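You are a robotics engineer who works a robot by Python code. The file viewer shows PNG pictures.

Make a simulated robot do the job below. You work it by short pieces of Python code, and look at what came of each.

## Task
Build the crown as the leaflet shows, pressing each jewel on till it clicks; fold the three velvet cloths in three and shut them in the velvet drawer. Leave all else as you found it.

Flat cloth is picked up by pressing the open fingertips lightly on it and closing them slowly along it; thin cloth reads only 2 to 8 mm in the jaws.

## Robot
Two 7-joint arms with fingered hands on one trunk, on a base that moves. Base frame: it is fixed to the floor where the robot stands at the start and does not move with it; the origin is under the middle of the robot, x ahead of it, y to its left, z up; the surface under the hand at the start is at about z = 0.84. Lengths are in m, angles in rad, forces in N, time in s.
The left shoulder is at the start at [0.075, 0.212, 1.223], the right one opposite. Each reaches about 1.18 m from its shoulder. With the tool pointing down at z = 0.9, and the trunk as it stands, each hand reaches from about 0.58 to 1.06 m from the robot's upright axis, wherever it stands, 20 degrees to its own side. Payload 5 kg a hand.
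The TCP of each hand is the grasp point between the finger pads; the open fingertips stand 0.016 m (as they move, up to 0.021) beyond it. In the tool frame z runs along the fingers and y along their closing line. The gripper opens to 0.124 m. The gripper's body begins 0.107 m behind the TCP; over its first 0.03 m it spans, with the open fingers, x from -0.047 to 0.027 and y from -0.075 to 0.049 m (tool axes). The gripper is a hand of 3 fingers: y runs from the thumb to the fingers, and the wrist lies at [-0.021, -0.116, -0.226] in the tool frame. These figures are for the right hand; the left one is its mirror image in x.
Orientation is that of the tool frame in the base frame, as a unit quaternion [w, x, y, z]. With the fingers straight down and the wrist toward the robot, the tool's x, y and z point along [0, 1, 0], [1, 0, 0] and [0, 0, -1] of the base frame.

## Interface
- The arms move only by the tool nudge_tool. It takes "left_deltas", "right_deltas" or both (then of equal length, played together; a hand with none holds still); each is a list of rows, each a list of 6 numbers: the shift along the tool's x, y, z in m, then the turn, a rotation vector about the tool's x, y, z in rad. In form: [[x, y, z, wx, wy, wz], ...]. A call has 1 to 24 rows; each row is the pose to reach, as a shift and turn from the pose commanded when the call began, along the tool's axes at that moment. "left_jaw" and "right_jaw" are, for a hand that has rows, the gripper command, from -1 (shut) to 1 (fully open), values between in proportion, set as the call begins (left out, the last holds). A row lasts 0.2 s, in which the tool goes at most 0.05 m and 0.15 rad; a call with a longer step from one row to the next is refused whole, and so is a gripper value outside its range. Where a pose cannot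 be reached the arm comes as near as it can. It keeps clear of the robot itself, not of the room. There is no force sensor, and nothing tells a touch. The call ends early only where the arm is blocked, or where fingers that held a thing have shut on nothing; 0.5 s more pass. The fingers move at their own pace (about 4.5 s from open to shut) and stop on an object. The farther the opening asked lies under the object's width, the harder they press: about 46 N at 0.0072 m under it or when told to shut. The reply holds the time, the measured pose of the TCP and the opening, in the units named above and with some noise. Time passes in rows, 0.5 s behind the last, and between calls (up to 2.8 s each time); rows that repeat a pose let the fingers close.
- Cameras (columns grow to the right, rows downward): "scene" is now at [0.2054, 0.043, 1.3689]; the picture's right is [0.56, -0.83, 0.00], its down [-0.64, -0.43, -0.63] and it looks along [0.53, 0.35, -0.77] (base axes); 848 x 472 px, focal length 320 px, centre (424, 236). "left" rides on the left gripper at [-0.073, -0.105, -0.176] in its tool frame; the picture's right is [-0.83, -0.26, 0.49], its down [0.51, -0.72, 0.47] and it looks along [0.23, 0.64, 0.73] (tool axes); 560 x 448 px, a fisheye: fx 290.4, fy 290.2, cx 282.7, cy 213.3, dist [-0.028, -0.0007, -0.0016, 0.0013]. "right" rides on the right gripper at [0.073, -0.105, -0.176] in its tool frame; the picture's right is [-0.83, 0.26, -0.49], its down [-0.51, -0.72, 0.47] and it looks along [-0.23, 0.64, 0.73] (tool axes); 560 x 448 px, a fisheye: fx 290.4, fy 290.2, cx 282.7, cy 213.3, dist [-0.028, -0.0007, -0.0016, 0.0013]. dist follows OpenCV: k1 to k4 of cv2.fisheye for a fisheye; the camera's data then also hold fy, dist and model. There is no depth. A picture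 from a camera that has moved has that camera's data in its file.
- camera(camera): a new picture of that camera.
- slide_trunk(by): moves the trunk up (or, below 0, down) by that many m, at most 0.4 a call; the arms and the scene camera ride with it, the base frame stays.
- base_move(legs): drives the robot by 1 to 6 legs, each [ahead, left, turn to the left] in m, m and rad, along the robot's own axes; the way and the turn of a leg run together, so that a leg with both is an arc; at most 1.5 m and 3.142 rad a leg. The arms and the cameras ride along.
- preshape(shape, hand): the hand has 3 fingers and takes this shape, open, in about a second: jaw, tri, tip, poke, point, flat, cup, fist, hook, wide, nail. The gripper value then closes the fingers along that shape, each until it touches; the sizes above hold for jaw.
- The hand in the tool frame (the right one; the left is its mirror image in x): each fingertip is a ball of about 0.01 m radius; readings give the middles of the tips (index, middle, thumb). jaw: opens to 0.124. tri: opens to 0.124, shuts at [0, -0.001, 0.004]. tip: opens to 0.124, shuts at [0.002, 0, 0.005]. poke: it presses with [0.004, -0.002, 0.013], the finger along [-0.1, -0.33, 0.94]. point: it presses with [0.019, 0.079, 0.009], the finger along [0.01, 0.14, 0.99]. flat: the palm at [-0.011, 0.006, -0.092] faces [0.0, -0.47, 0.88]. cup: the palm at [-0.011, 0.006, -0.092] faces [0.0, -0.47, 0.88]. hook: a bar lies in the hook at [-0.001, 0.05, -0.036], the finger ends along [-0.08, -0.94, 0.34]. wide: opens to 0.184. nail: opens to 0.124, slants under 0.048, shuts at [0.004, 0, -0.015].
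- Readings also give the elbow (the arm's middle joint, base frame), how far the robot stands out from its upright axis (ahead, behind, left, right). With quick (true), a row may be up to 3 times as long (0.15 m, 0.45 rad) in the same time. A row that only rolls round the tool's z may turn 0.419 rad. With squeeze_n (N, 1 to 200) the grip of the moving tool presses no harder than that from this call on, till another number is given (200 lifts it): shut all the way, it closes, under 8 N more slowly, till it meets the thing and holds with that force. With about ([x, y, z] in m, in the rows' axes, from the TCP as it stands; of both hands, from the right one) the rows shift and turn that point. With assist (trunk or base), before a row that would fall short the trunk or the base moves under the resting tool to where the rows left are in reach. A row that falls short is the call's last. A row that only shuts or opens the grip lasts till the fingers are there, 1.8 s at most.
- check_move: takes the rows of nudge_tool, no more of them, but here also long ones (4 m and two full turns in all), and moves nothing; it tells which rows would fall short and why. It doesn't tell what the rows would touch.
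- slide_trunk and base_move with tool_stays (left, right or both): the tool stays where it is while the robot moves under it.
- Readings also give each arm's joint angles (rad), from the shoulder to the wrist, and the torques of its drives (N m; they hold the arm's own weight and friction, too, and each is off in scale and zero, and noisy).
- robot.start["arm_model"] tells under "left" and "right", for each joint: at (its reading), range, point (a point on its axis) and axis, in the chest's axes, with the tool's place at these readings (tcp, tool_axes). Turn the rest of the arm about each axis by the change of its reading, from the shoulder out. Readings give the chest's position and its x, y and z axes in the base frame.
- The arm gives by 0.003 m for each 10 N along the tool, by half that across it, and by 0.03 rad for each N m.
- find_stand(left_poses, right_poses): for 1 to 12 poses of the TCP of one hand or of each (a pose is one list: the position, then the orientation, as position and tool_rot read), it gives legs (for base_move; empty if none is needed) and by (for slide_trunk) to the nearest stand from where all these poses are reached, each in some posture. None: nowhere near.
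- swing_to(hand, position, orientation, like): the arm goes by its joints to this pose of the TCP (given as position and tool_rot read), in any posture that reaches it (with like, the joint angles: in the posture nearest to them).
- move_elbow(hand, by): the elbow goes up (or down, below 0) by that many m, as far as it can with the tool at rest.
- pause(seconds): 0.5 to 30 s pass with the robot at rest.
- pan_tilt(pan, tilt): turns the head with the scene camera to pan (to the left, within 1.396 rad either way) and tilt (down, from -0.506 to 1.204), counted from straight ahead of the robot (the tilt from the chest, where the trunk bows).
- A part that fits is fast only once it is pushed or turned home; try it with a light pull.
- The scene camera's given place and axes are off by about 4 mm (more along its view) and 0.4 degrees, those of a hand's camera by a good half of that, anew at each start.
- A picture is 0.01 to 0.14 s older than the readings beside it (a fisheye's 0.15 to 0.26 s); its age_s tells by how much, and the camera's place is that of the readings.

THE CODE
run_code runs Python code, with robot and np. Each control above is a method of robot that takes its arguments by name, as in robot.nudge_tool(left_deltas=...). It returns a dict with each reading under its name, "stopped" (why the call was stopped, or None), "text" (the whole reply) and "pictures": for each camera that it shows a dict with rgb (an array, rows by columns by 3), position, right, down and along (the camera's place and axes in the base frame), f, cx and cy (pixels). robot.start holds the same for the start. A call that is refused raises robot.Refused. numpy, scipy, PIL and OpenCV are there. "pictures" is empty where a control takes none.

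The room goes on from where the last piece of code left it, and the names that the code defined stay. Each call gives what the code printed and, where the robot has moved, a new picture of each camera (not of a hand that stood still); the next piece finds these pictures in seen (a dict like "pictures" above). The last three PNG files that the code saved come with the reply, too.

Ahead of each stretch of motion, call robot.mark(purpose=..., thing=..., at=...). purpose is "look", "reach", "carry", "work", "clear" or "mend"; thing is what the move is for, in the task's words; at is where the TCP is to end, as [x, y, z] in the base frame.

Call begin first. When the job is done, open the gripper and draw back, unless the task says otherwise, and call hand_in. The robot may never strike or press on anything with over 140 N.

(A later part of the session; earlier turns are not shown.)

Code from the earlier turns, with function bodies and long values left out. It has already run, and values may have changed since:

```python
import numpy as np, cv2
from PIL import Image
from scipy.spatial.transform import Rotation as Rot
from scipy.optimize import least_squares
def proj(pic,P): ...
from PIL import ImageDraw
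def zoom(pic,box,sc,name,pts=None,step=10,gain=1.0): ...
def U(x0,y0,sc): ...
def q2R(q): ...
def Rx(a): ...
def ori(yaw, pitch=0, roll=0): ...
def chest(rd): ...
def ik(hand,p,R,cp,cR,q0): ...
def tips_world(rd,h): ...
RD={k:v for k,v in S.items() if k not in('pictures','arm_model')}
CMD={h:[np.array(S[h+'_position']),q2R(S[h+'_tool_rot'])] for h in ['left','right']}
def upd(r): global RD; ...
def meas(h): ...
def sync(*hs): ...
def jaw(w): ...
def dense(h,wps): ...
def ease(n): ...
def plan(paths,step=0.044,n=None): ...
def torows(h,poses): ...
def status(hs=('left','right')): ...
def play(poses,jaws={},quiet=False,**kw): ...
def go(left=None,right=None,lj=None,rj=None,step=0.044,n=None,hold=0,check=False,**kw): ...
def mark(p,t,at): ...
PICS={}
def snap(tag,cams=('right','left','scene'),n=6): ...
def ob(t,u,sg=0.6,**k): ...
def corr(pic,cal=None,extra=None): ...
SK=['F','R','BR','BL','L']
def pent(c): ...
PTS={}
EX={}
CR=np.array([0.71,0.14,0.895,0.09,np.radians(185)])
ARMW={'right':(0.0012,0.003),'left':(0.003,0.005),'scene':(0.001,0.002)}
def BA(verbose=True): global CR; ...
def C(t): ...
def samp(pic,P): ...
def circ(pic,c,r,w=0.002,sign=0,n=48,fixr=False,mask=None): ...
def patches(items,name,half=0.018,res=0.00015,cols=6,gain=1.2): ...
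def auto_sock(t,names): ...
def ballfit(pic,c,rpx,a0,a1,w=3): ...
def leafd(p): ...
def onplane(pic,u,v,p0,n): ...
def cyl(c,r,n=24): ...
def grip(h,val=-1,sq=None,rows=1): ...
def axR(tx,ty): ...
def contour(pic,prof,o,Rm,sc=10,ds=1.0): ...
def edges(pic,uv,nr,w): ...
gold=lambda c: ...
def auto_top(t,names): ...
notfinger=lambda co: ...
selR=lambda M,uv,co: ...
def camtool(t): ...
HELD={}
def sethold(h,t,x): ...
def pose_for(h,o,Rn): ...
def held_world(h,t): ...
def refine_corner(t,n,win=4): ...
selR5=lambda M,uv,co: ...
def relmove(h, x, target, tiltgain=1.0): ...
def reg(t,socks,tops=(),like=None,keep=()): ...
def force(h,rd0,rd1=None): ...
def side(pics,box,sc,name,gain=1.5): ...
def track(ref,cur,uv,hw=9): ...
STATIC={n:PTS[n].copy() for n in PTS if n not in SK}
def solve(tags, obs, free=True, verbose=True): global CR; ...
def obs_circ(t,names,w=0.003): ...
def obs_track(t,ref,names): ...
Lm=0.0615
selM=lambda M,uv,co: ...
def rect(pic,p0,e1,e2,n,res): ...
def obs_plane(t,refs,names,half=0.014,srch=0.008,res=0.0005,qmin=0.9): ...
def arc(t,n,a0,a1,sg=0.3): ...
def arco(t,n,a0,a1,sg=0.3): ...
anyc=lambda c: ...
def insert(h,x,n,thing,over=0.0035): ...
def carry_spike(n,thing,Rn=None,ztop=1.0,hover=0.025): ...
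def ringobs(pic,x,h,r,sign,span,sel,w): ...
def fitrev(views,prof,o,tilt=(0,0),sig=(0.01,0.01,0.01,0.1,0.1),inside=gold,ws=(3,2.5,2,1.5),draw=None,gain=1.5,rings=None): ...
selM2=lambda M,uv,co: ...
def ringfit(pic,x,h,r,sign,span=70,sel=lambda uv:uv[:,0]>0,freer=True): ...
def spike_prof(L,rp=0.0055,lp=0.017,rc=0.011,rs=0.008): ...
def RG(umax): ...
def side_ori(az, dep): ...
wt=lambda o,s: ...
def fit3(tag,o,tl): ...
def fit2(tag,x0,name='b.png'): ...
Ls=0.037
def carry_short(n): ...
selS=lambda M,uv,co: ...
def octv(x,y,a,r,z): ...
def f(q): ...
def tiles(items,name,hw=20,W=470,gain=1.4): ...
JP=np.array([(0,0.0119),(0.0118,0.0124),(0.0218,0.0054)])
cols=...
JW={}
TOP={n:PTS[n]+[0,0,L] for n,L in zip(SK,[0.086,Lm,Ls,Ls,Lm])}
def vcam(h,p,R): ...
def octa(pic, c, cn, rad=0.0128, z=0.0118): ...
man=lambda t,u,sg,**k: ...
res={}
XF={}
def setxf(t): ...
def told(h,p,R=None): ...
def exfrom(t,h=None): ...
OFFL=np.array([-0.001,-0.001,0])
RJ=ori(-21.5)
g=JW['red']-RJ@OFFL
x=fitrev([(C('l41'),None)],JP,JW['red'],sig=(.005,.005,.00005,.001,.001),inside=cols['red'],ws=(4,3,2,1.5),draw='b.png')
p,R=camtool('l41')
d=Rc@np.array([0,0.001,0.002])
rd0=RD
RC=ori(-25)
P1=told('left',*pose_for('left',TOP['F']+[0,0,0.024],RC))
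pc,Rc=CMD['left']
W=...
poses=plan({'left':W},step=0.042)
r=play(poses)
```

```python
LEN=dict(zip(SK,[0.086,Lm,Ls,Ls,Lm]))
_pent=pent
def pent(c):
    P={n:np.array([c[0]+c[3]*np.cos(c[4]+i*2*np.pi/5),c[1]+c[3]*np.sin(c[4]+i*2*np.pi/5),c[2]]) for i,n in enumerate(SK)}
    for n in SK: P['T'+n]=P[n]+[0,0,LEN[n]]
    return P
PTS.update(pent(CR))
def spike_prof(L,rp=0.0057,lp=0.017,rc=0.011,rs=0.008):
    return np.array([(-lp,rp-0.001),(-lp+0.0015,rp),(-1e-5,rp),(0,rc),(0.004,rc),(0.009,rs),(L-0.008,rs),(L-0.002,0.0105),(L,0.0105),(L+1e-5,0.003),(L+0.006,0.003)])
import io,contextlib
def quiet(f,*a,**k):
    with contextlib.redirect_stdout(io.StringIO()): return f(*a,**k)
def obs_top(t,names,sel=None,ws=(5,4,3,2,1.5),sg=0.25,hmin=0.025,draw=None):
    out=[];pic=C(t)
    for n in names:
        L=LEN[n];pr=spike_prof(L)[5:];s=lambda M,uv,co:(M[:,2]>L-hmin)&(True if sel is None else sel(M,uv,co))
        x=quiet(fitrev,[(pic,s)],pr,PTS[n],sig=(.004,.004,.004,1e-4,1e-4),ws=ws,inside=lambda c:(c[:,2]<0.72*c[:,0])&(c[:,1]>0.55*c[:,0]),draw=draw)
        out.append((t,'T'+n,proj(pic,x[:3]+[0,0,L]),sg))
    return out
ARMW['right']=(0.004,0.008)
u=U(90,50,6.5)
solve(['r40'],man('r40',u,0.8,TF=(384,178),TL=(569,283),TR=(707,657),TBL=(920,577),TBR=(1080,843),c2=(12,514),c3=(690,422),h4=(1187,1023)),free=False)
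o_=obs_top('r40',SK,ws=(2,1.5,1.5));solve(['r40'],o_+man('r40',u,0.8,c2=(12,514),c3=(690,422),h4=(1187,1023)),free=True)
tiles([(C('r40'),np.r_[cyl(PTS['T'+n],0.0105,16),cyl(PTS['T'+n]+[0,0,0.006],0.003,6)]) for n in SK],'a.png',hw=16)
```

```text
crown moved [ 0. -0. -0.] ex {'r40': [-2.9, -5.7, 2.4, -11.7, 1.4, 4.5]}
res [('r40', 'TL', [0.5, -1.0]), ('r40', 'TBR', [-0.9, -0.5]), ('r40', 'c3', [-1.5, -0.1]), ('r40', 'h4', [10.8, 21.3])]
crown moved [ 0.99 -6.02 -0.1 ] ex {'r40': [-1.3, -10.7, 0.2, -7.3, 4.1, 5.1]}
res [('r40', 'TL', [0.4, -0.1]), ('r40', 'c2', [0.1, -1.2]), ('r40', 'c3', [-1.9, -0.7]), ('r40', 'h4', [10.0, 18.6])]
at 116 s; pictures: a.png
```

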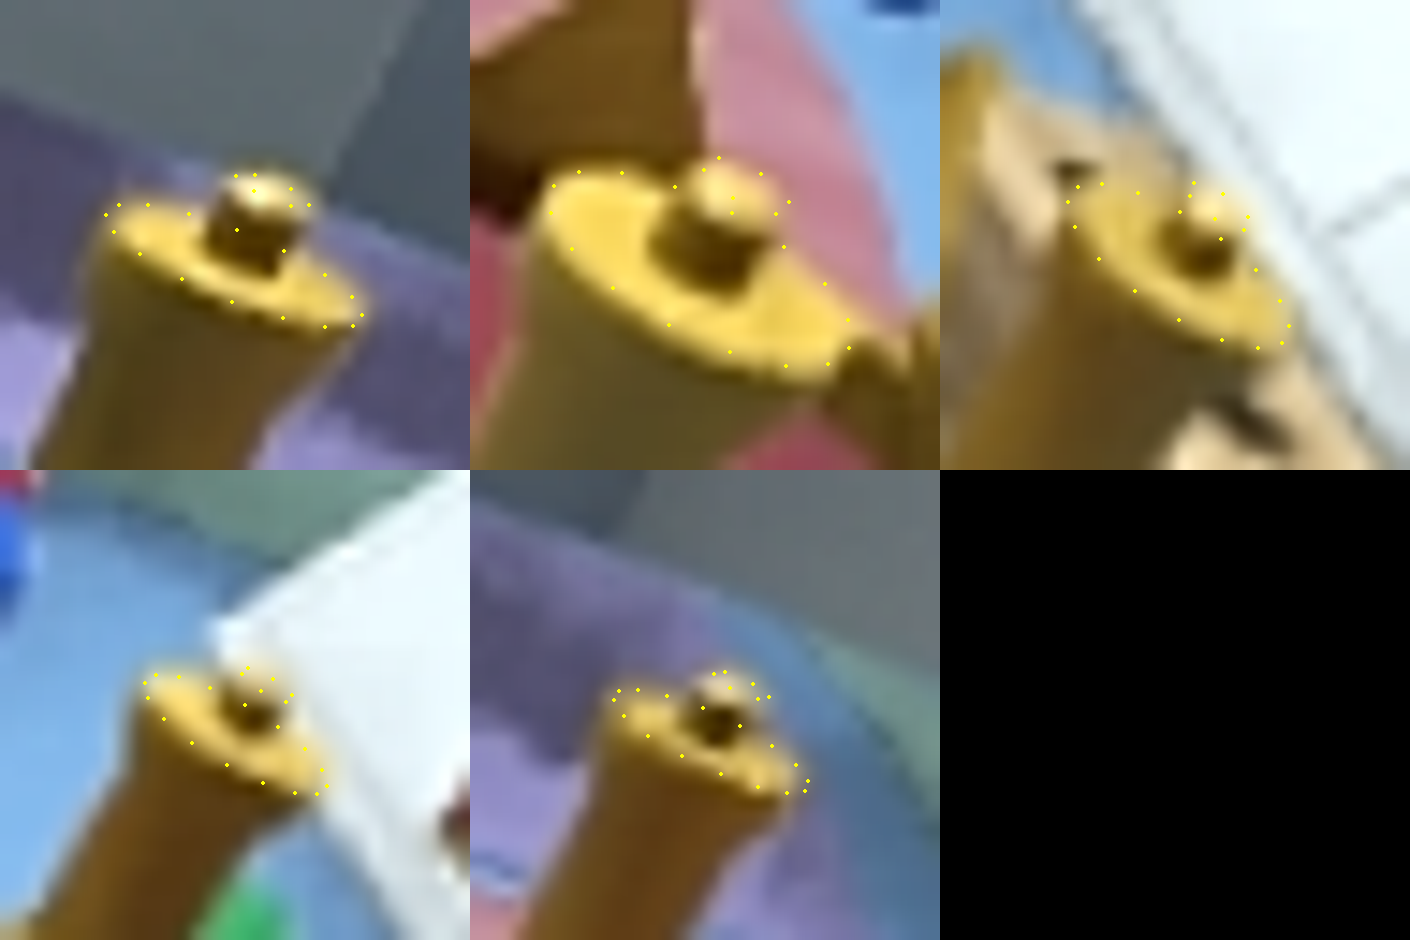

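```python
import inspect
print(CR)
CR[0]-=0.00099; CR[1]+=0.00602; CR[4]+=np.radians(0.1)
PTS.update(pent(CR)); 
print(CR, PTS)
print(EX.get('r40'), EX.get('l43'), list(EX.keys()))
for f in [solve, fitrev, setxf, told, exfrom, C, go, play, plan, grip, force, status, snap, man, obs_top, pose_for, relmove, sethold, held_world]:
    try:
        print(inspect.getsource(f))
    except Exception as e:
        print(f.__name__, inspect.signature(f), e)
```

```text
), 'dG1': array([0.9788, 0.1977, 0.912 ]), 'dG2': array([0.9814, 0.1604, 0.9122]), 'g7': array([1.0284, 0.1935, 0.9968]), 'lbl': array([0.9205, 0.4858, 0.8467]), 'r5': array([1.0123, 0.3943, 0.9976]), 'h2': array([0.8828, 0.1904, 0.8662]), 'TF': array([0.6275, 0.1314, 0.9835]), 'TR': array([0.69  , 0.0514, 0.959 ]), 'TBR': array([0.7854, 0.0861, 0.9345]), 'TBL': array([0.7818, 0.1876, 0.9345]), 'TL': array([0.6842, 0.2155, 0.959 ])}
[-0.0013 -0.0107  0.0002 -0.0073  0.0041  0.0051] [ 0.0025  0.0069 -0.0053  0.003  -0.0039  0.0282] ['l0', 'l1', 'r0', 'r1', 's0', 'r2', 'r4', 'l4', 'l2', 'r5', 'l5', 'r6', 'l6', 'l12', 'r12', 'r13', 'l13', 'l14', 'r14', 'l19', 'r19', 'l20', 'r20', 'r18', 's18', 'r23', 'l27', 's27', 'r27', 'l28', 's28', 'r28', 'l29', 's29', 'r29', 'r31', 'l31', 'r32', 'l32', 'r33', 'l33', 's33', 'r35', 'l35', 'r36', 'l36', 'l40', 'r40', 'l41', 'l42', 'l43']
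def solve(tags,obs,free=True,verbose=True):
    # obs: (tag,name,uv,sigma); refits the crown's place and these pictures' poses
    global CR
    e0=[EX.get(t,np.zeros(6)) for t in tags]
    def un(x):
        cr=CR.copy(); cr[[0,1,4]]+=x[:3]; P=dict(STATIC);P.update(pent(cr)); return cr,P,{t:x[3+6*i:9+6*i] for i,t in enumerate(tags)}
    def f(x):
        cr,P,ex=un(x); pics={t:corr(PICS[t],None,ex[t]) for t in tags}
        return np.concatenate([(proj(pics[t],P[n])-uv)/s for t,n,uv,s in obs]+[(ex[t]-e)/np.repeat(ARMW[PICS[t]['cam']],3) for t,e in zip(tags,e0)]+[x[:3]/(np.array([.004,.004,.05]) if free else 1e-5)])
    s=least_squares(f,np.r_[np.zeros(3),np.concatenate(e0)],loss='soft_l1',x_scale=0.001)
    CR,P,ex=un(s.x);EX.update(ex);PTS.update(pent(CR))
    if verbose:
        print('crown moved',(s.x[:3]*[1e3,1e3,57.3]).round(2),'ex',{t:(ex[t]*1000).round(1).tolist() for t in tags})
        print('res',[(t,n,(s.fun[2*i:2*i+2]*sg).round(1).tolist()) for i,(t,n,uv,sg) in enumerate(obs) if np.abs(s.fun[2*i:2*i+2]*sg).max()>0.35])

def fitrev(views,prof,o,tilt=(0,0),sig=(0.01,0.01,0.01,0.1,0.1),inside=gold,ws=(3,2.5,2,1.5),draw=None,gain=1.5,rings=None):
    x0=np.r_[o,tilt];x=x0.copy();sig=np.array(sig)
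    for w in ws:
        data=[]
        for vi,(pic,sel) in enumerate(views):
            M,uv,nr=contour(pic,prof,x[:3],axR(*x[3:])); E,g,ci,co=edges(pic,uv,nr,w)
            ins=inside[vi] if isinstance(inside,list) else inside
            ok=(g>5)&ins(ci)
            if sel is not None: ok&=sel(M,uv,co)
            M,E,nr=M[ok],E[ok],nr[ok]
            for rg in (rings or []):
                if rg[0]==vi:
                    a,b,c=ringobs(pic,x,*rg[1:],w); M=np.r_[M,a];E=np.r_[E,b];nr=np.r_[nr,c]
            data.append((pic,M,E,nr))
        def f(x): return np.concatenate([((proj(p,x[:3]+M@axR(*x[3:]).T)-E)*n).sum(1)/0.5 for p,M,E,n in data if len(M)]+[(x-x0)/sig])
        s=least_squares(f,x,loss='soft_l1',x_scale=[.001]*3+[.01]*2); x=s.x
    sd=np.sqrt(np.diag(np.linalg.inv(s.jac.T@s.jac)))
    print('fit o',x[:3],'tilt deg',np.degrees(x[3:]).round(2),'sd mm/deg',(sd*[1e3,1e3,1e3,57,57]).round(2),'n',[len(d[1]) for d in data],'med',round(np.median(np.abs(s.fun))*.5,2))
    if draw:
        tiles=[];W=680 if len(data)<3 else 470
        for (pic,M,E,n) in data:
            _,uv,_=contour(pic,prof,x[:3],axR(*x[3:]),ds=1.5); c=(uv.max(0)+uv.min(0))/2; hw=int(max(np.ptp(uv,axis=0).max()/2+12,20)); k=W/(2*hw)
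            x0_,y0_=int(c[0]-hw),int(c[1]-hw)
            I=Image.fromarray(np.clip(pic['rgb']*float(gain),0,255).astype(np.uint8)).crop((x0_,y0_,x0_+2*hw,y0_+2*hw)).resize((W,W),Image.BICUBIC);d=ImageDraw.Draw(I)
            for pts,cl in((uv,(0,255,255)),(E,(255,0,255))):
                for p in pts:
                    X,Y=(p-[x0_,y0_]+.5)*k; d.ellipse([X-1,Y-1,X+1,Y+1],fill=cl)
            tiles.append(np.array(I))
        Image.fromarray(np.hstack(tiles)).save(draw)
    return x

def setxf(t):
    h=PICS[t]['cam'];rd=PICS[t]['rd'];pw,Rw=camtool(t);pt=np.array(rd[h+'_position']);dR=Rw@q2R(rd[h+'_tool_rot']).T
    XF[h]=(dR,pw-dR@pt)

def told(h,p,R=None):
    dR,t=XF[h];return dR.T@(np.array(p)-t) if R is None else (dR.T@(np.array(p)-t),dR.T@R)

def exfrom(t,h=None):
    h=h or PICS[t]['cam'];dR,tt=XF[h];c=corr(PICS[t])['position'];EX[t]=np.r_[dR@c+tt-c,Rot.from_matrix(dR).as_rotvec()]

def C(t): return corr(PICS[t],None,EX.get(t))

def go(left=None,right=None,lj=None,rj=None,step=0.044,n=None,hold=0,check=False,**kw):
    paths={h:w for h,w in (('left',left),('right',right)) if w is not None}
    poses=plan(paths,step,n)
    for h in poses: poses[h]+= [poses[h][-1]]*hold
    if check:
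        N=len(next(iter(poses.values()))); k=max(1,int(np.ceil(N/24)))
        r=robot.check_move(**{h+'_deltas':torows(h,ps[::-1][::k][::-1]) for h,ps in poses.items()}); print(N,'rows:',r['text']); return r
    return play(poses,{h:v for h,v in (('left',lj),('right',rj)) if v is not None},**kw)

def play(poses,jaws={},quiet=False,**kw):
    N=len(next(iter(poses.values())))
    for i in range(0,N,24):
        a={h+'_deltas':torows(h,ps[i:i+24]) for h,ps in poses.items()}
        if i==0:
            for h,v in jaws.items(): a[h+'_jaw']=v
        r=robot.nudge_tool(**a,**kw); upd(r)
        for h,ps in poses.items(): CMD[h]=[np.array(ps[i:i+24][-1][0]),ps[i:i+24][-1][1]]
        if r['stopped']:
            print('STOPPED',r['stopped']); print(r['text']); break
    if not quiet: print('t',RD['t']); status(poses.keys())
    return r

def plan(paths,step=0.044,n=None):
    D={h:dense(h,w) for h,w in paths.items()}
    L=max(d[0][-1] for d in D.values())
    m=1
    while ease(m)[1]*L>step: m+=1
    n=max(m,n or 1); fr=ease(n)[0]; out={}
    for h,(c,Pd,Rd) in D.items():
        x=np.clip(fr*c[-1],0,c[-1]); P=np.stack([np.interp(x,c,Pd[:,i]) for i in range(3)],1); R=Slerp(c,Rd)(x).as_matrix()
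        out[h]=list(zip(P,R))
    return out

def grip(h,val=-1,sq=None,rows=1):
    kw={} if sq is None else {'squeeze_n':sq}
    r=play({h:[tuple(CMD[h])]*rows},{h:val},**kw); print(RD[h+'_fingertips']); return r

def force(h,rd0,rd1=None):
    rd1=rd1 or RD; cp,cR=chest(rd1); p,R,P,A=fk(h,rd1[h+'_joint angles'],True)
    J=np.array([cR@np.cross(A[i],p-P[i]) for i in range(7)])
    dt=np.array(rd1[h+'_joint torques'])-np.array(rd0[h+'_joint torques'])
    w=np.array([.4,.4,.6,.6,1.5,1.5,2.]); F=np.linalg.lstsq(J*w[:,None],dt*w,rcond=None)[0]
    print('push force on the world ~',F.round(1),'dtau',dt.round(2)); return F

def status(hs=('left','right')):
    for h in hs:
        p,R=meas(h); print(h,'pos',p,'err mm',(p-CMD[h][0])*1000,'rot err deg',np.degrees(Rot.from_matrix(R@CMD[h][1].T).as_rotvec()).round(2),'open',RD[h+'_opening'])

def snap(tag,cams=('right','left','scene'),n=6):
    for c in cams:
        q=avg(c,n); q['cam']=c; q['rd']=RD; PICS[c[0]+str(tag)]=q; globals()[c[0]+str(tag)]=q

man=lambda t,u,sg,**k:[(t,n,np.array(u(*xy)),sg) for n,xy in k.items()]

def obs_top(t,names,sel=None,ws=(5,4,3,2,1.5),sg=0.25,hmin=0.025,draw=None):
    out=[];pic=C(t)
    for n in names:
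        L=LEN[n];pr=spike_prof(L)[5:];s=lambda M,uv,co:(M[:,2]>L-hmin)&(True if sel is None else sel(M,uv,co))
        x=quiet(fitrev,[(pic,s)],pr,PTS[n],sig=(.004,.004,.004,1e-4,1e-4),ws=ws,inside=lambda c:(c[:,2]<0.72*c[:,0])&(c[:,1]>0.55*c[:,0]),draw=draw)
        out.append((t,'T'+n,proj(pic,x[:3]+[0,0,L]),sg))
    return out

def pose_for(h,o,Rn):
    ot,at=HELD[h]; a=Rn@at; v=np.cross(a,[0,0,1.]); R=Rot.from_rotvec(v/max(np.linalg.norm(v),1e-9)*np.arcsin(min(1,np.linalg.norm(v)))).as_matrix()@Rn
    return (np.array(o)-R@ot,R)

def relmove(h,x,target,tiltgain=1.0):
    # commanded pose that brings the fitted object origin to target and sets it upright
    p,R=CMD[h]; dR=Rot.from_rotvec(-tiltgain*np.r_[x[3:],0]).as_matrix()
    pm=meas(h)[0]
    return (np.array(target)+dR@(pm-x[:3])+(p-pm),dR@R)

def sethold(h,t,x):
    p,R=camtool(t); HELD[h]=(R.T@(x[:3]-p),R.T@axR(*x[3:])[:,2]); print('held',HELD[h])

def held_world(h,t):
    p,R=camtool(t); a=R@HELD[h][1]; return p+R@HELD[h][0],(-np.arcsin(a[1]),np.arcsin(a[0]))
at 116 s; pictures: none, as the robot has not moved
```

```python
print(CR); print({k:PTS[k] for k in ['F','R','BR','BL','L','TF','TR','TBR','TBL','TL']}); print(TOP); print(STATIC.keys())
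Image.fromarray(np.hstack([l43['rgb'].astype(np.uint8),r43['rgb'].astype(np.uint8)])).resize((1680,672),Image.BICUBIC).save('a.png')
Image.fromarray(s43['rgb'].astype(np.uint8)).resize((1696,944),Image.BICUBIC).save('b.png')
```

```text
[0.7138 0.1344 0.8975 0.0864 3.1766]
{'F': array([0.6275, 0.1314, 0.8975]), 'R': array([0.69  , 0.0514, 0.8975]), 'BR': array([0.7854, 0.0861, 0.8975]), 'BL': array([0.7818, 0.1876, 0.8975]), 'L': array([0.6842, 0.2155, 0.8975]), 'TF': array([0.6275, 0.1314, 0.9835]), 'TR': array([0.69  , 0.0514, 0.959 ]), 'TBR': array([0.7854, 0.0861, 0.9345]), 'TBL': array([0.7818, 0.1876, 0.9345]), 'TL': array([0.6842, 0.2155, 0.959 ])}
{'F': array([0.6275, 0.1314, 0.9835]), 'R': array([0.69  , 0.0514, 0.959 ]), 'BR': array([0.7854, 0.0861, 0.9345]), 'BL': array([0.7818, 0.1876, 0.9345]), 'L': array([0.6842, 0.2155, 0.959 ])}
dict_keys(['c1', 'c2', 'c3', 'rk', 't1', 't2', 't3', 't4', 't5', 'b6', 'dBl', 'dBr', 'dG1', 'dG2', 'g7', 'lbl', 'r5', 'h2', 'h1', 'h3', 'h4', 'h5'])
at 116 s; pictures: a.png, b.png
```

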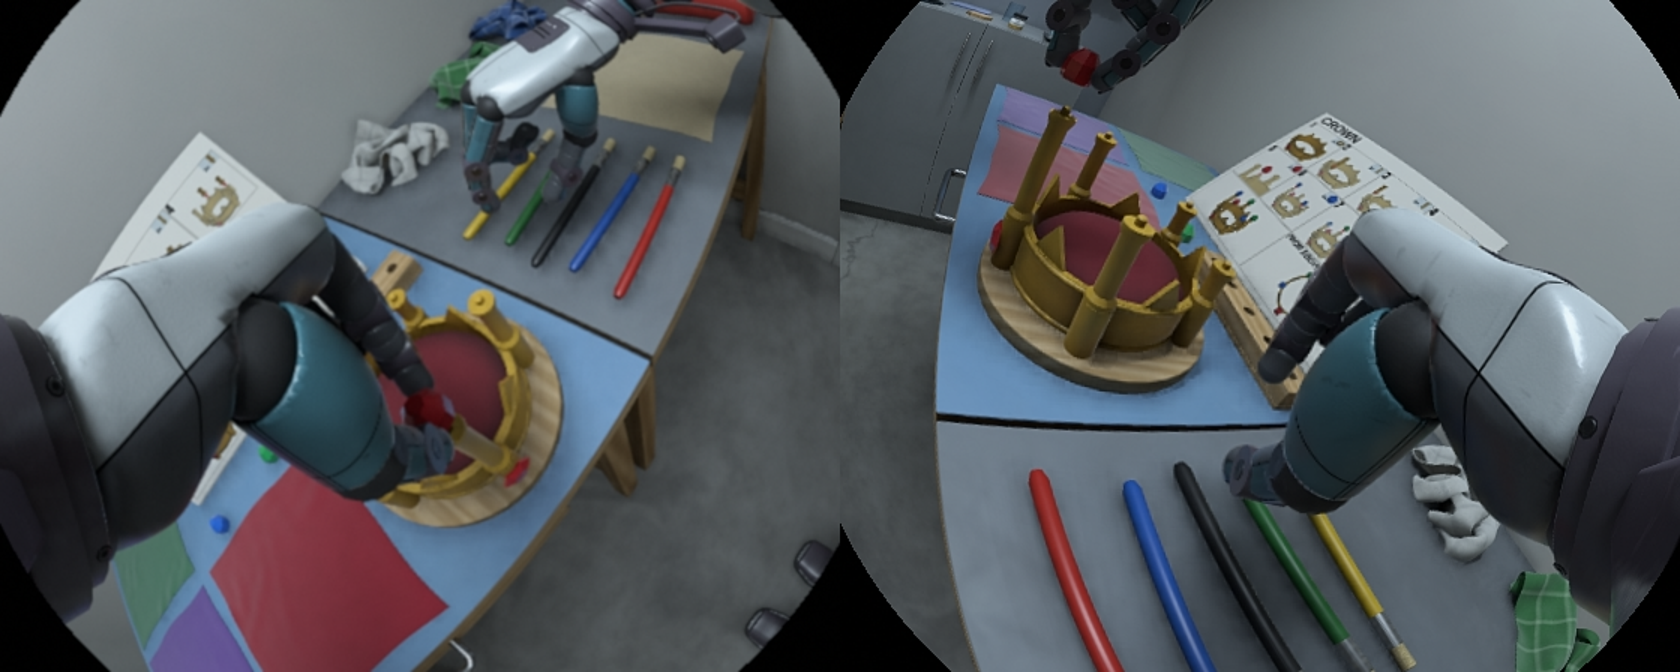

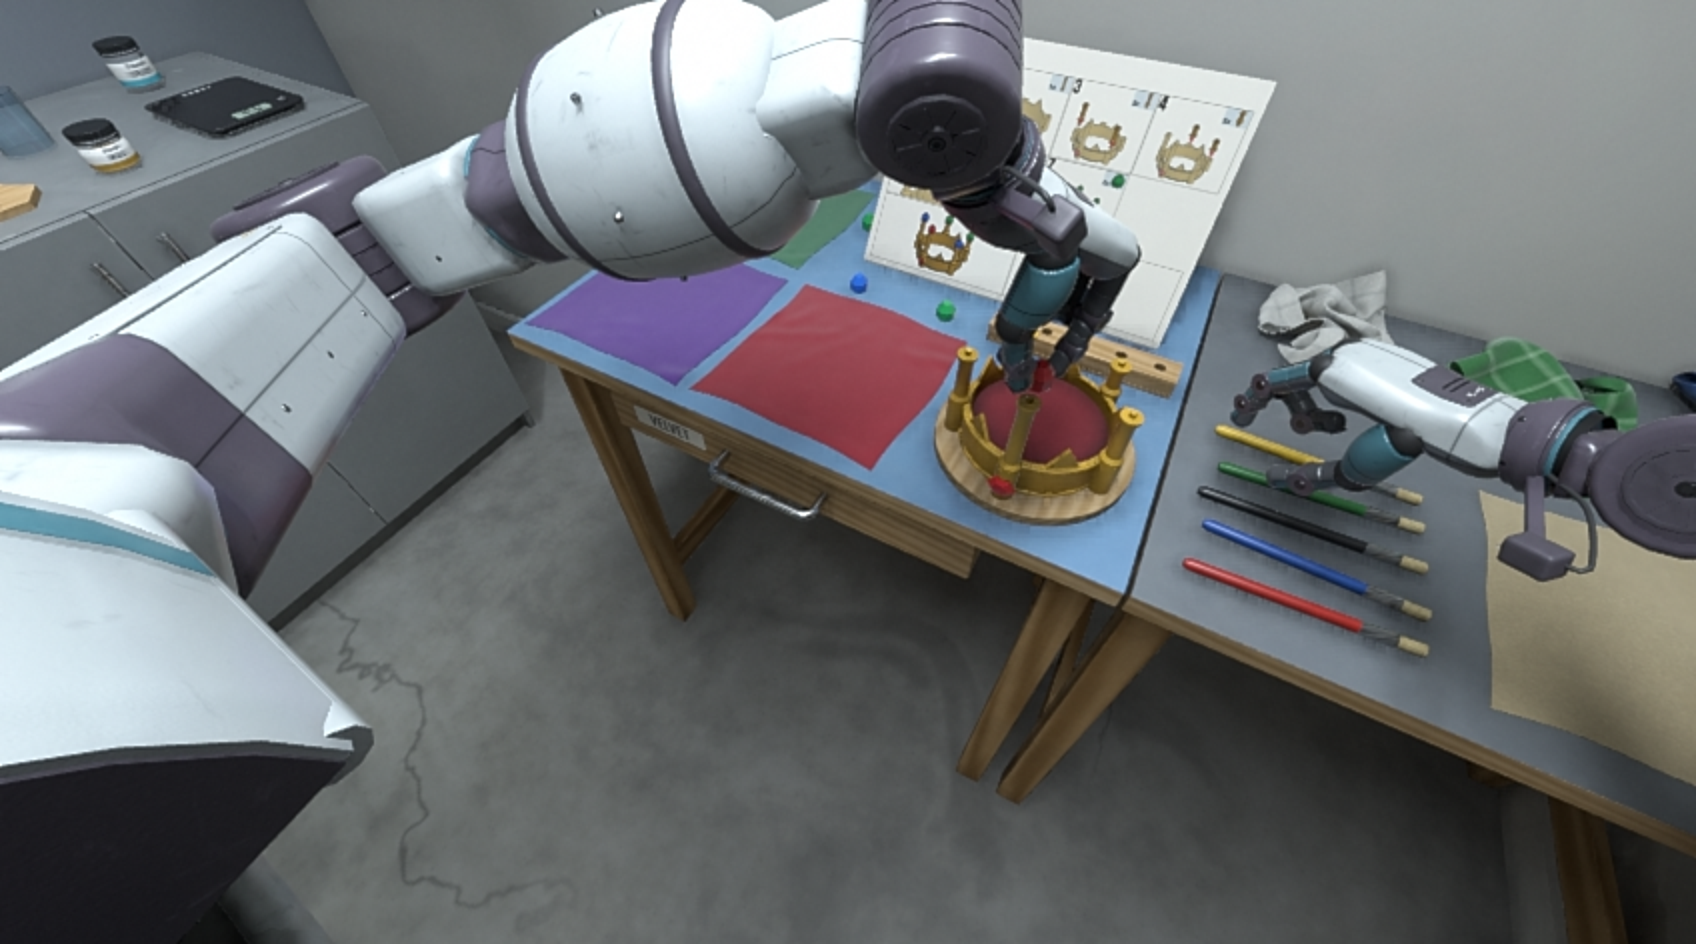

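```python
EX['r40']=np.zeros(6); EX['r43']=np.zeros(6); EX['s43']=EX.get('s33',np.zeros(6)).copy()
for t in ['r43','l43','s43']:
    print(t,{n:proj(C(t),PTS[n]).round(1).tolist() for n in ['TF','TR','TBR','TBL','TL']})
    print(t,{n:proj(C(t),STATIC[n]).round(1).tolist() for n in ['c1','c2','c3','h1','h3','h4','h5','rk']})
zoom(r43,(120,20,280,200),6,'a.png',pts=[proj(C('r43'),PTS[n]) for n in ['TF','TR','TBR','TBL','TL']],gain=1.8)
zoom(l43,(240,160,380,340),6,'b.png',pts=[proj(C('l43'),PTS[n]) for n in ['TF','TR','TBR','TBL','TL']],gain=1.5)
zoom(s43,(460,150,600,270),8,'c.png',pts=[proj(C('s43'),PTS[n]) for n in ['TF','TR','TBR','TBL','TL']],gain=1.3)
```

```text
r43 {'TF': [143.8, 78.1], 'TR': [195.4, 152.6], 'TBR': [253.1, 181.3], 'TBL': [228.4, 140.5], 'TL': [174.0, 93.5]}
r43 {'c1': [217.6, 170.3], 'c2': [87.2, 131.5], 'c3': [191.3, 116.4], 'h1': [247.0, 177.5], 'h3': [268.6, 211.0], 'h4': [282.0, 231.1], 'h5': [296.5, 253.4], 'rk': [227.8, 177.8]}
l43 {'TF': [301.9, 287.3], 'TR': [323.7, 200.0], 'TBR': [265.7, 199.2], 'TBL': [218.3, 258.0], 'TL': [227.6, 318.7]}
l43 {'c1': [207.9, 295.4], 'c2': [302.4, 405.6], 'c3': [142.1, 382.3], 'h1': [202.7, 262.1], 'h3': [233.5, 220.4], 'h4': [249.2, 199.3], 'h5': [264.9, 179.1], 'rk': [209.3, 282.1]}
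s43 {'TF': [514.2, 200.0], 'TR': [566.4, 207.1], 'TBR': [560.3, 181.4], 'TBL': [513.8, 164.9], 'TL': [483.4, 175.6]}
s43 {'c1': [483.6, 170.2], 'c2': [435.3, 234.8], 'c3': [402.2, 141.3], 'h1': [505.5, 159.9], 'h3': [541.3, 171.3], 'h4': [560.2, 177.2], 'h5': [579.5, 183.4], 'rk': [492.8, 168.8]}
at 116 s; pictures: a.png, b.png, c.png
```

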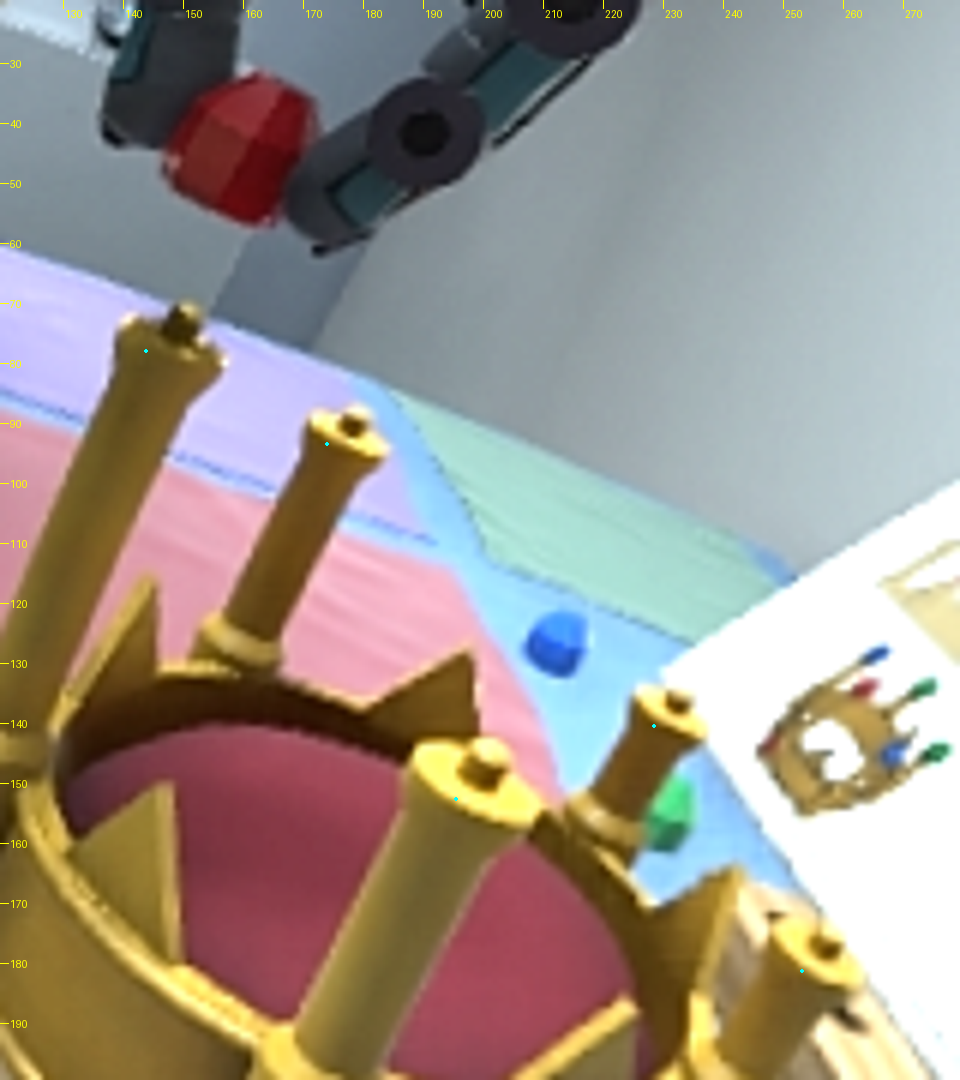

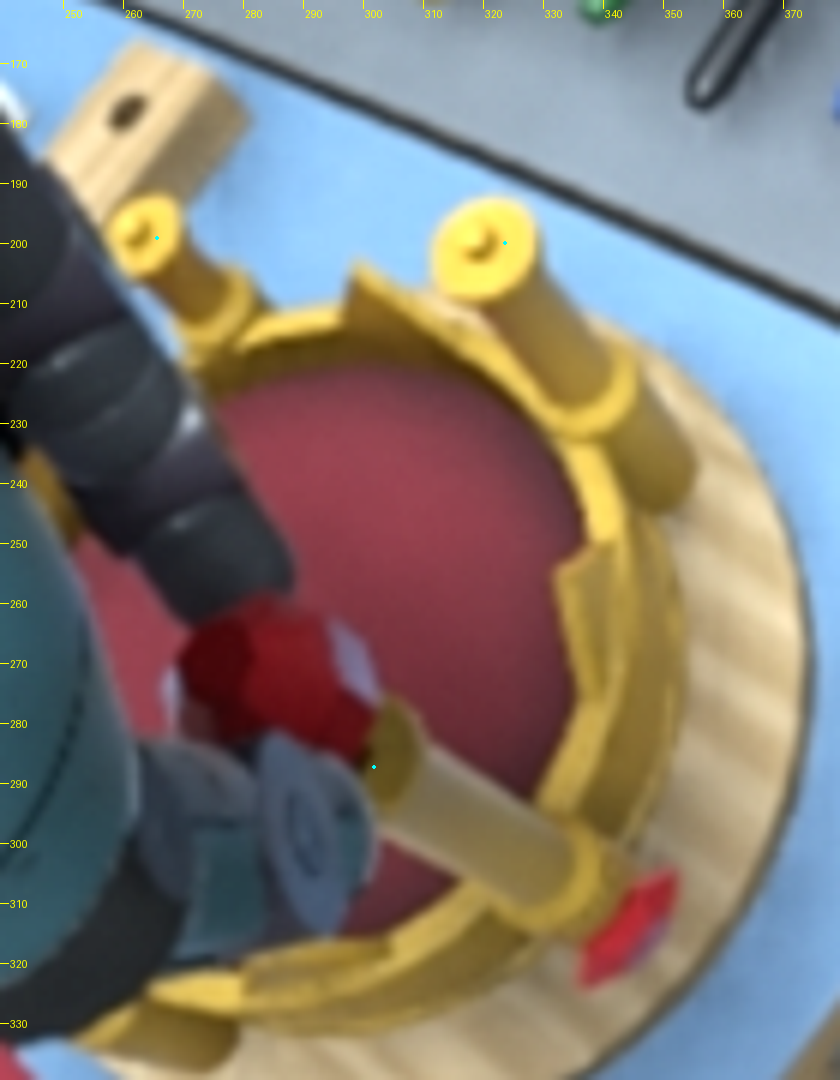

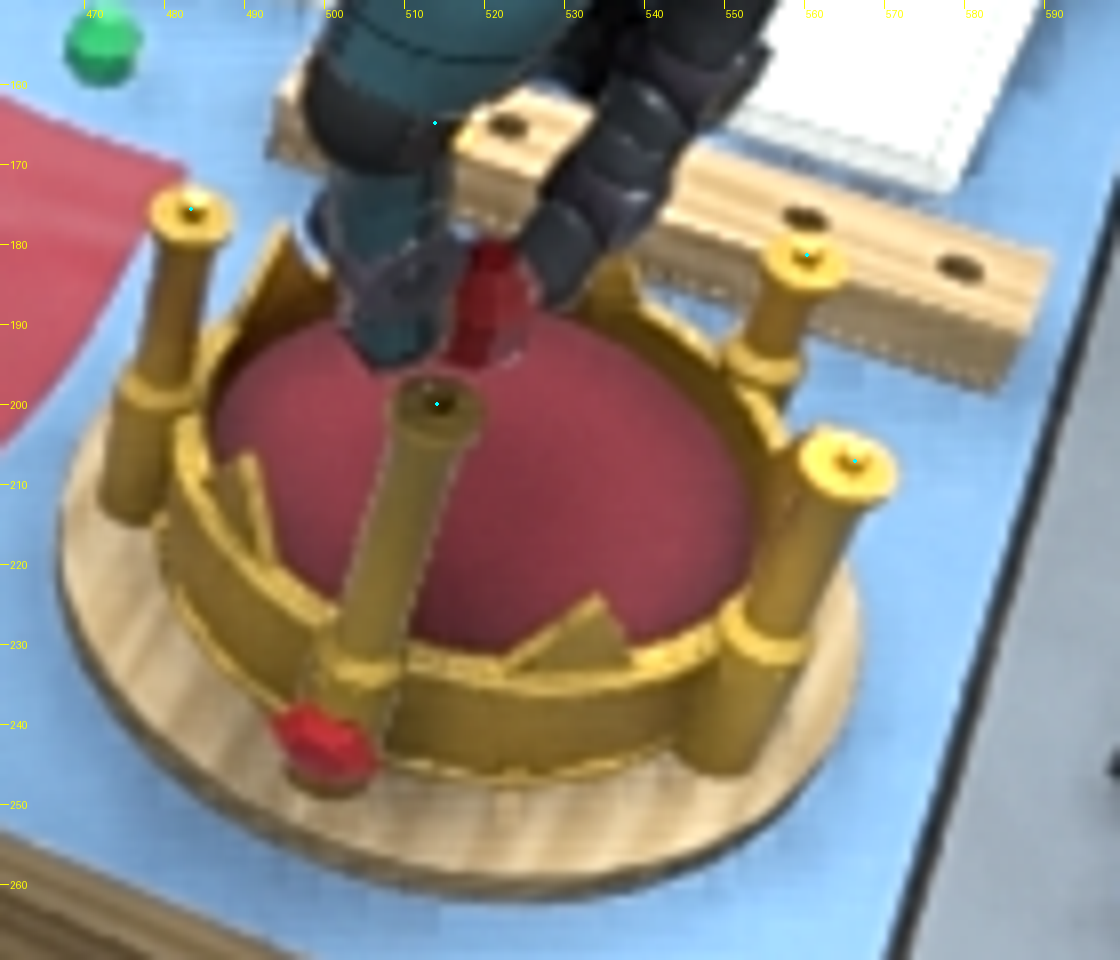

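```python
ob=man('r43',U(120,20,6),0.4,TF=(170,338),TL=(349,433),TR=(477,781),TBL=(670,714),TBR=(817,957))
ob+=man('l43',U(240,160,6),0.4,TR=(484,250),TBR=(143,236),h5=(127,112))
ob+=man('s43',U(460,150,8),0.4,TL=(191,216),TF=(434,410),TR=(848,466),TBR=(805,263),h2=(507,125),h4=(804,217),h5=(960,268))
print(ARMW)
ob+=[('l43','c2',np.array([447/1.5,606/1.5]),1.0),('l43','c3',np.array([211/1.5,572/1.5]),1.0)]
solve(['r43','l43','s43'],ob,free=False)
gi=lambda c:(c[:,2]<0.72*c[:,0])&(c[:,1]>0.55*c[:,0])
L=LEN['F']
xs=fitrev([(C(t),lambda M,uv,co:(M[:,2]>0.012)) for t in ['r43','l43','s43']],spike_prof(L)[3:],PTS['F'],sig=(.002,.002,.001,.1,.1),inside=gi,draw='a.png')
topF=xs[:3]+axR(*xs[3:])[:,2]*L; print('top',topF)
o,tl=held_world('left','l43'); print(o,tl); print(JP)
xj=fitrev([(C(t),None) for t in ['r43','l43','s43']],JP,o,tl,inside=cols['red'],draw='b.png',gain=2)
```

```text
{'right': (0.004, 0.008), 'left': (0.012, 0.015), 'scene': (0.001, 0.002)}
crown moved [-0. -0. -0.] ex {'r43': [-1.7, -2.7, -1.2, -6.1, 0.1, 5.1], 'l43': [4.3, 4.2, -0.7, 3.3, 16.8, 27.6], 's43': [1.3, 0.2, 0.7, 0.1, 0.9, -0.4]}
res [('l43', 'TBR', [-1.1, 0.3]), ('l43', 'h5', [0.5, -0.0]), ('s43', 'TL', [-0.2, -0.5]), ('s43', 'TR', [0.6, -0.2]), ('s43', 'TBR', [-0.1, -0.6]), ('s43', 'h2', [-0.0, 0.6]), ('s43', 'h4', [-0.0, 0.8]), ('s43', 'h5', [-0.2, 0.7]), ('l43', 'c2', [1.3, -0.2]), ('l43', 'c3', [-0.9, -0.5])]
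fit o [0.6293 0.1315 0.8967] tilt deg [ 0.99 -0.62] sd mm/deg [0.15 0.3  0.19 0.28 0.15] n [144, 19, 62] med 0.29
top [0.6284 0.13   0.9827]
[0.6252 0.1285 1.0095] (np.float64(-0.0018746079417211652), np.float64(0.020710383837168663))
[[0.     0.0119]
 [0.0118 0.0124]
 [0.0218 0.0054]]
fit o [0.6262 0.1292 1.0096] tilt deg [ 3.24 -5.43] sd mm/deg [0.19 0.22 0.15 1.14 1.39] n [47, 31, 29] med 0.32
at 116 s; pictures: a.png, b.png
```

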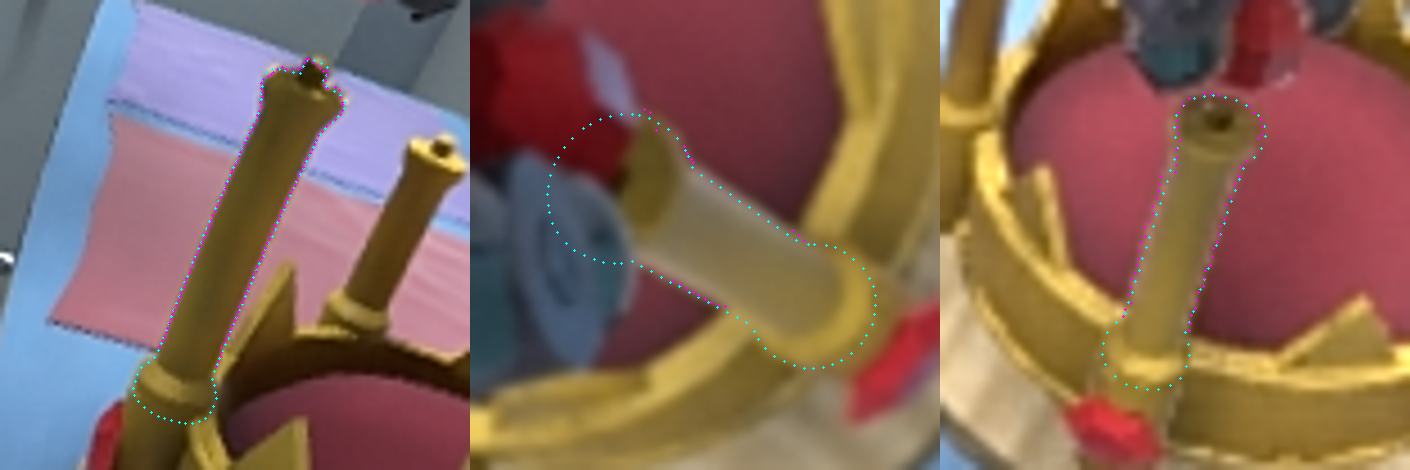

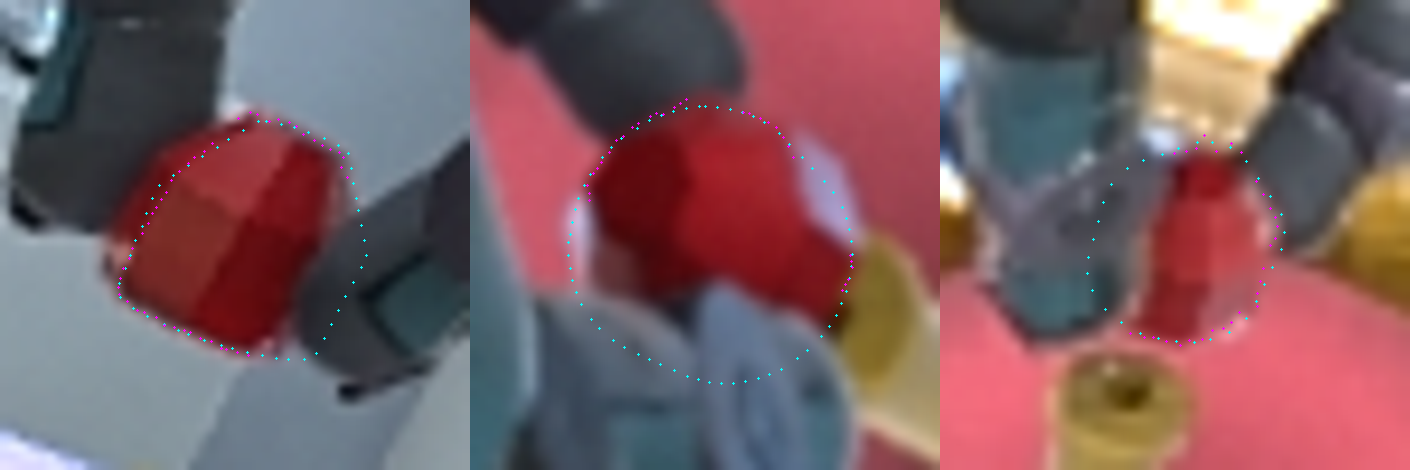

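```python
zoom(r43,(132,22,182,87),15,'a.png',gain=2.6,step=5)
zoom(l43,(256,248,316,303),16,'b.png',gain=2.2,step=5)
zoom(s43,(500,170,536,210),24,'c.png',gain=1.8,step=5)
```

```text
at 116 s; pictures: a.png, b.png, c.png
```

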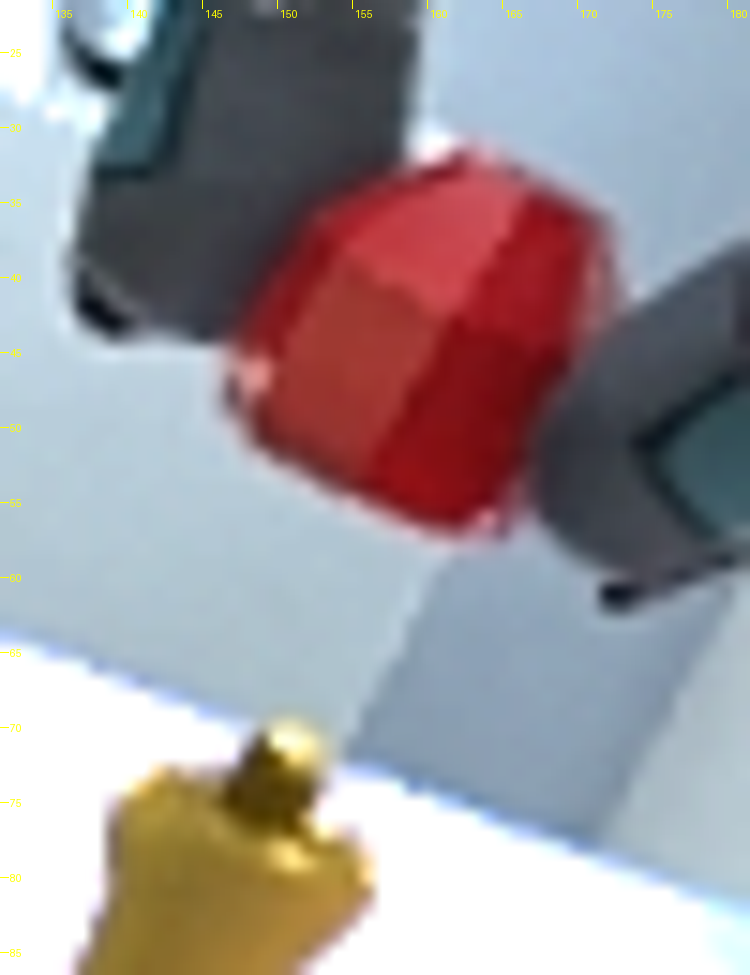

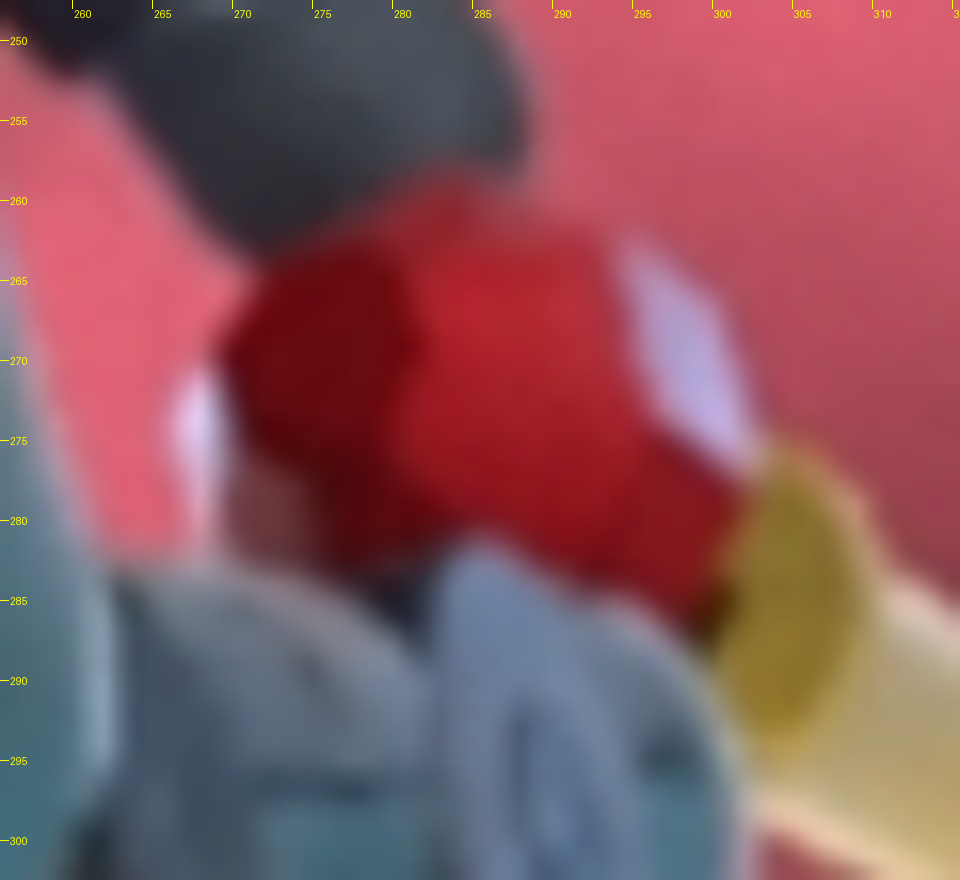

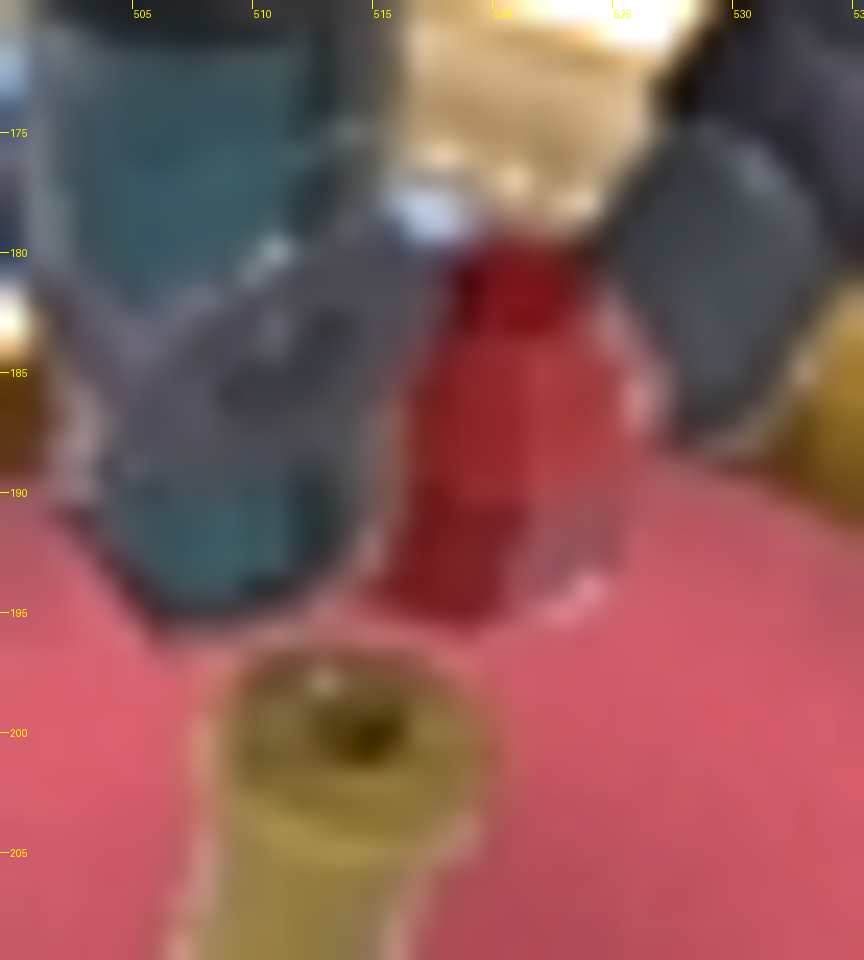

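```python
JS=np.array([0.0128,0.0128,0.0058,0.0118,0.0218])  # r bottom, girdle, top, z girdle, z top
def jverts(x,S=None):
    S=JS if S is None else S
    a=x[5]+np.arange(8)*np.pi/4; V=np.array([np.c_[r*np.cos(a),r*np.sin(a),np.full(8,z)] for r,z in ((S[0],0),(S[1],S[3]),(S[2],S[4]))])
    return x[:3]+V@axR(x[3],x[4]).T
def jfaces(V):
    F=[V[0][::-1],V[2]]
    for r in (0,1):
        for k in range(8): F.append(np.array([V[r][k],V[r][(k+1)%8],V[r+1][(k+1)%8],V[r+1][k]]))
    return F
def jdraw(pics,x,name,gain=2,S=None,W=520,extra=[]):
    T=[]
    for pic in pics:
        V=jverts(x,S); uv=proj(pic,V.reshape(-1,3)); c=(uv.max(0)+uv.min(0))/2; hw=int(max(np.ptp(uv,axis=0).max()/2+12,16)); k=W/(2*hw); o=np.array([int(c[0]-hw),int(c[1]-hw)])
        I=Image.fromarray(np.clip(pic['rgb']*float(gain),0,255).astype(np.uint8)).crop((o[0],o[1],o[0]+2*hw,o[1]+2*hw)).resize((W,W),Image.BICUBIC);d=ImageDraw.Draw(I)
        for f in jfaces(V):
            n=np.cross(f[1]-f[0],f[2]-f[1])
            if n@(pic['position']-f[0])>0:
                q=(proj(pic,f)-o+.5)*k; d.line([tuple(p) for p in np.r_[q,q[:1]]],fill=(0,255,255))
        for e in extra:
            q=(proj(pic,e)-o+.5)*k; d.line([tuple(p) for p in q],fill=(255,0,255))
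        T.append(np.array(I))
    Image.fromarray(np.hstack(T)).save(name)
def jfit(obs,x0,shape=False,sig=(.005,.005,.005,.15,.15,.3)):
    # obs: (tag,ring or 'c',uv)
    x=np.r_[x0,JS]
    for it in range(3):
        V=jverts(x[:6],x[6:]); idx=[]
        for t,r,uv in obs:
            if r=='c': idx.append(None); continue
            pic=C(t); n=V[r]-V[r].mean(0); vis=(n@(pic['position']-x[:3]))/np.linalg.norm(n,axis=1)/np.linalg.norm(pic['position']-x[:3])
            idx.append(np.argmin(np.linalg.norm(proj(pic,V[r])-uv,axis=1)+100*(vis<-0.3)))
        P={t:C(t) for t,_,_ in obs}
        def f(y):
            V=jverts(y[:6],y[6:]); return np.concatenate([(proj(P[t],V[2].mean(0) if r=='c' else V[r][i])-uv)/0.5 for (t,r,uv),i in zip(obs,idx)]+[(y[:6]-x0)/np.array(sig),(y[6:]-JS)/(0.001 if shape else 1e-6)])
        s=least_squares(f,x,loss='soft_l1',x_scale=[.001]*3+[.01]*3+[.001]*5); x=s.x
    print('o',x[:3],'tilt',np.degrees(x[3:6]).round(1),'shape',x[6:]*1000,'res',(s.fun[:2*len(obs)].reshape(-1,2)*.5).round(1).tolist(),idx); return x
u=U(132,22,15); ob=[('r43',1,u(342,252)),('r43',1,u(447,315)),('r43',1,u(560,350)),('r43',0,u(262,442)),('r43',0,u(358,500)),('r43',0,u(478,538)),('r43',2,u(535,190)),('r43',2,u(598,215)),('r43',2,u(478,155))]
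u=U(256,248,16); ob+=[('l43',1,u(613,230)),('l43',1,u(652,425)),('l43',0,u(715,295)),('l43',0,u(752,480)),('l43','c',u(322,352))]
u=U(500,170,24); ob+=[('s43',1,u(527,503)),('s43',0,u(497,628)),('s43','c',u(515,285))]
ob=[(t,r,np.array(uv)) for t,r,uv in ob]
x=jfit(ob,np.r_[0.6245,0.129,1.0096,0,0,np.radians(-25+22.5)],shape=True)
jdraw([C(t) for t in ['r43','l43','s43']],x[:6],'a.png',S=x[6:])
```

```text
o [0.6253 0.1268 1.0097] tilt [ -1.1  -1.6 -12.1] shape [11.4778 12.3721  5.8705 13.2433 21.9096] res [[0.8, 0.5], [1.0, -0.3], [1.8, 0.6], [0.5, 0.1], [0.6, -0.5], [0.4, -0.3], [0.4, 0.0], [0.1, -0.1], [-0.1, 0.1], [0.6, 0.9], [0.2, 0.4], [0.8, 2.5], [0.4, 1.3], [0.5, 0.5], [1.0, -0.3], [0.4, 0.1], [1.3, -0.5]] [np.int64(5), np.int64(6), np.int64(7), np.int64(5), np.int64(6), np.int64(7), np.int64(6), np.int64(7), np.int64(4), np.int64(6), np.int64(5), np.int64(6), np.int64(5), None, np.int64(5), np.int64(5), None]
at 116 s; pictures: a.png
```

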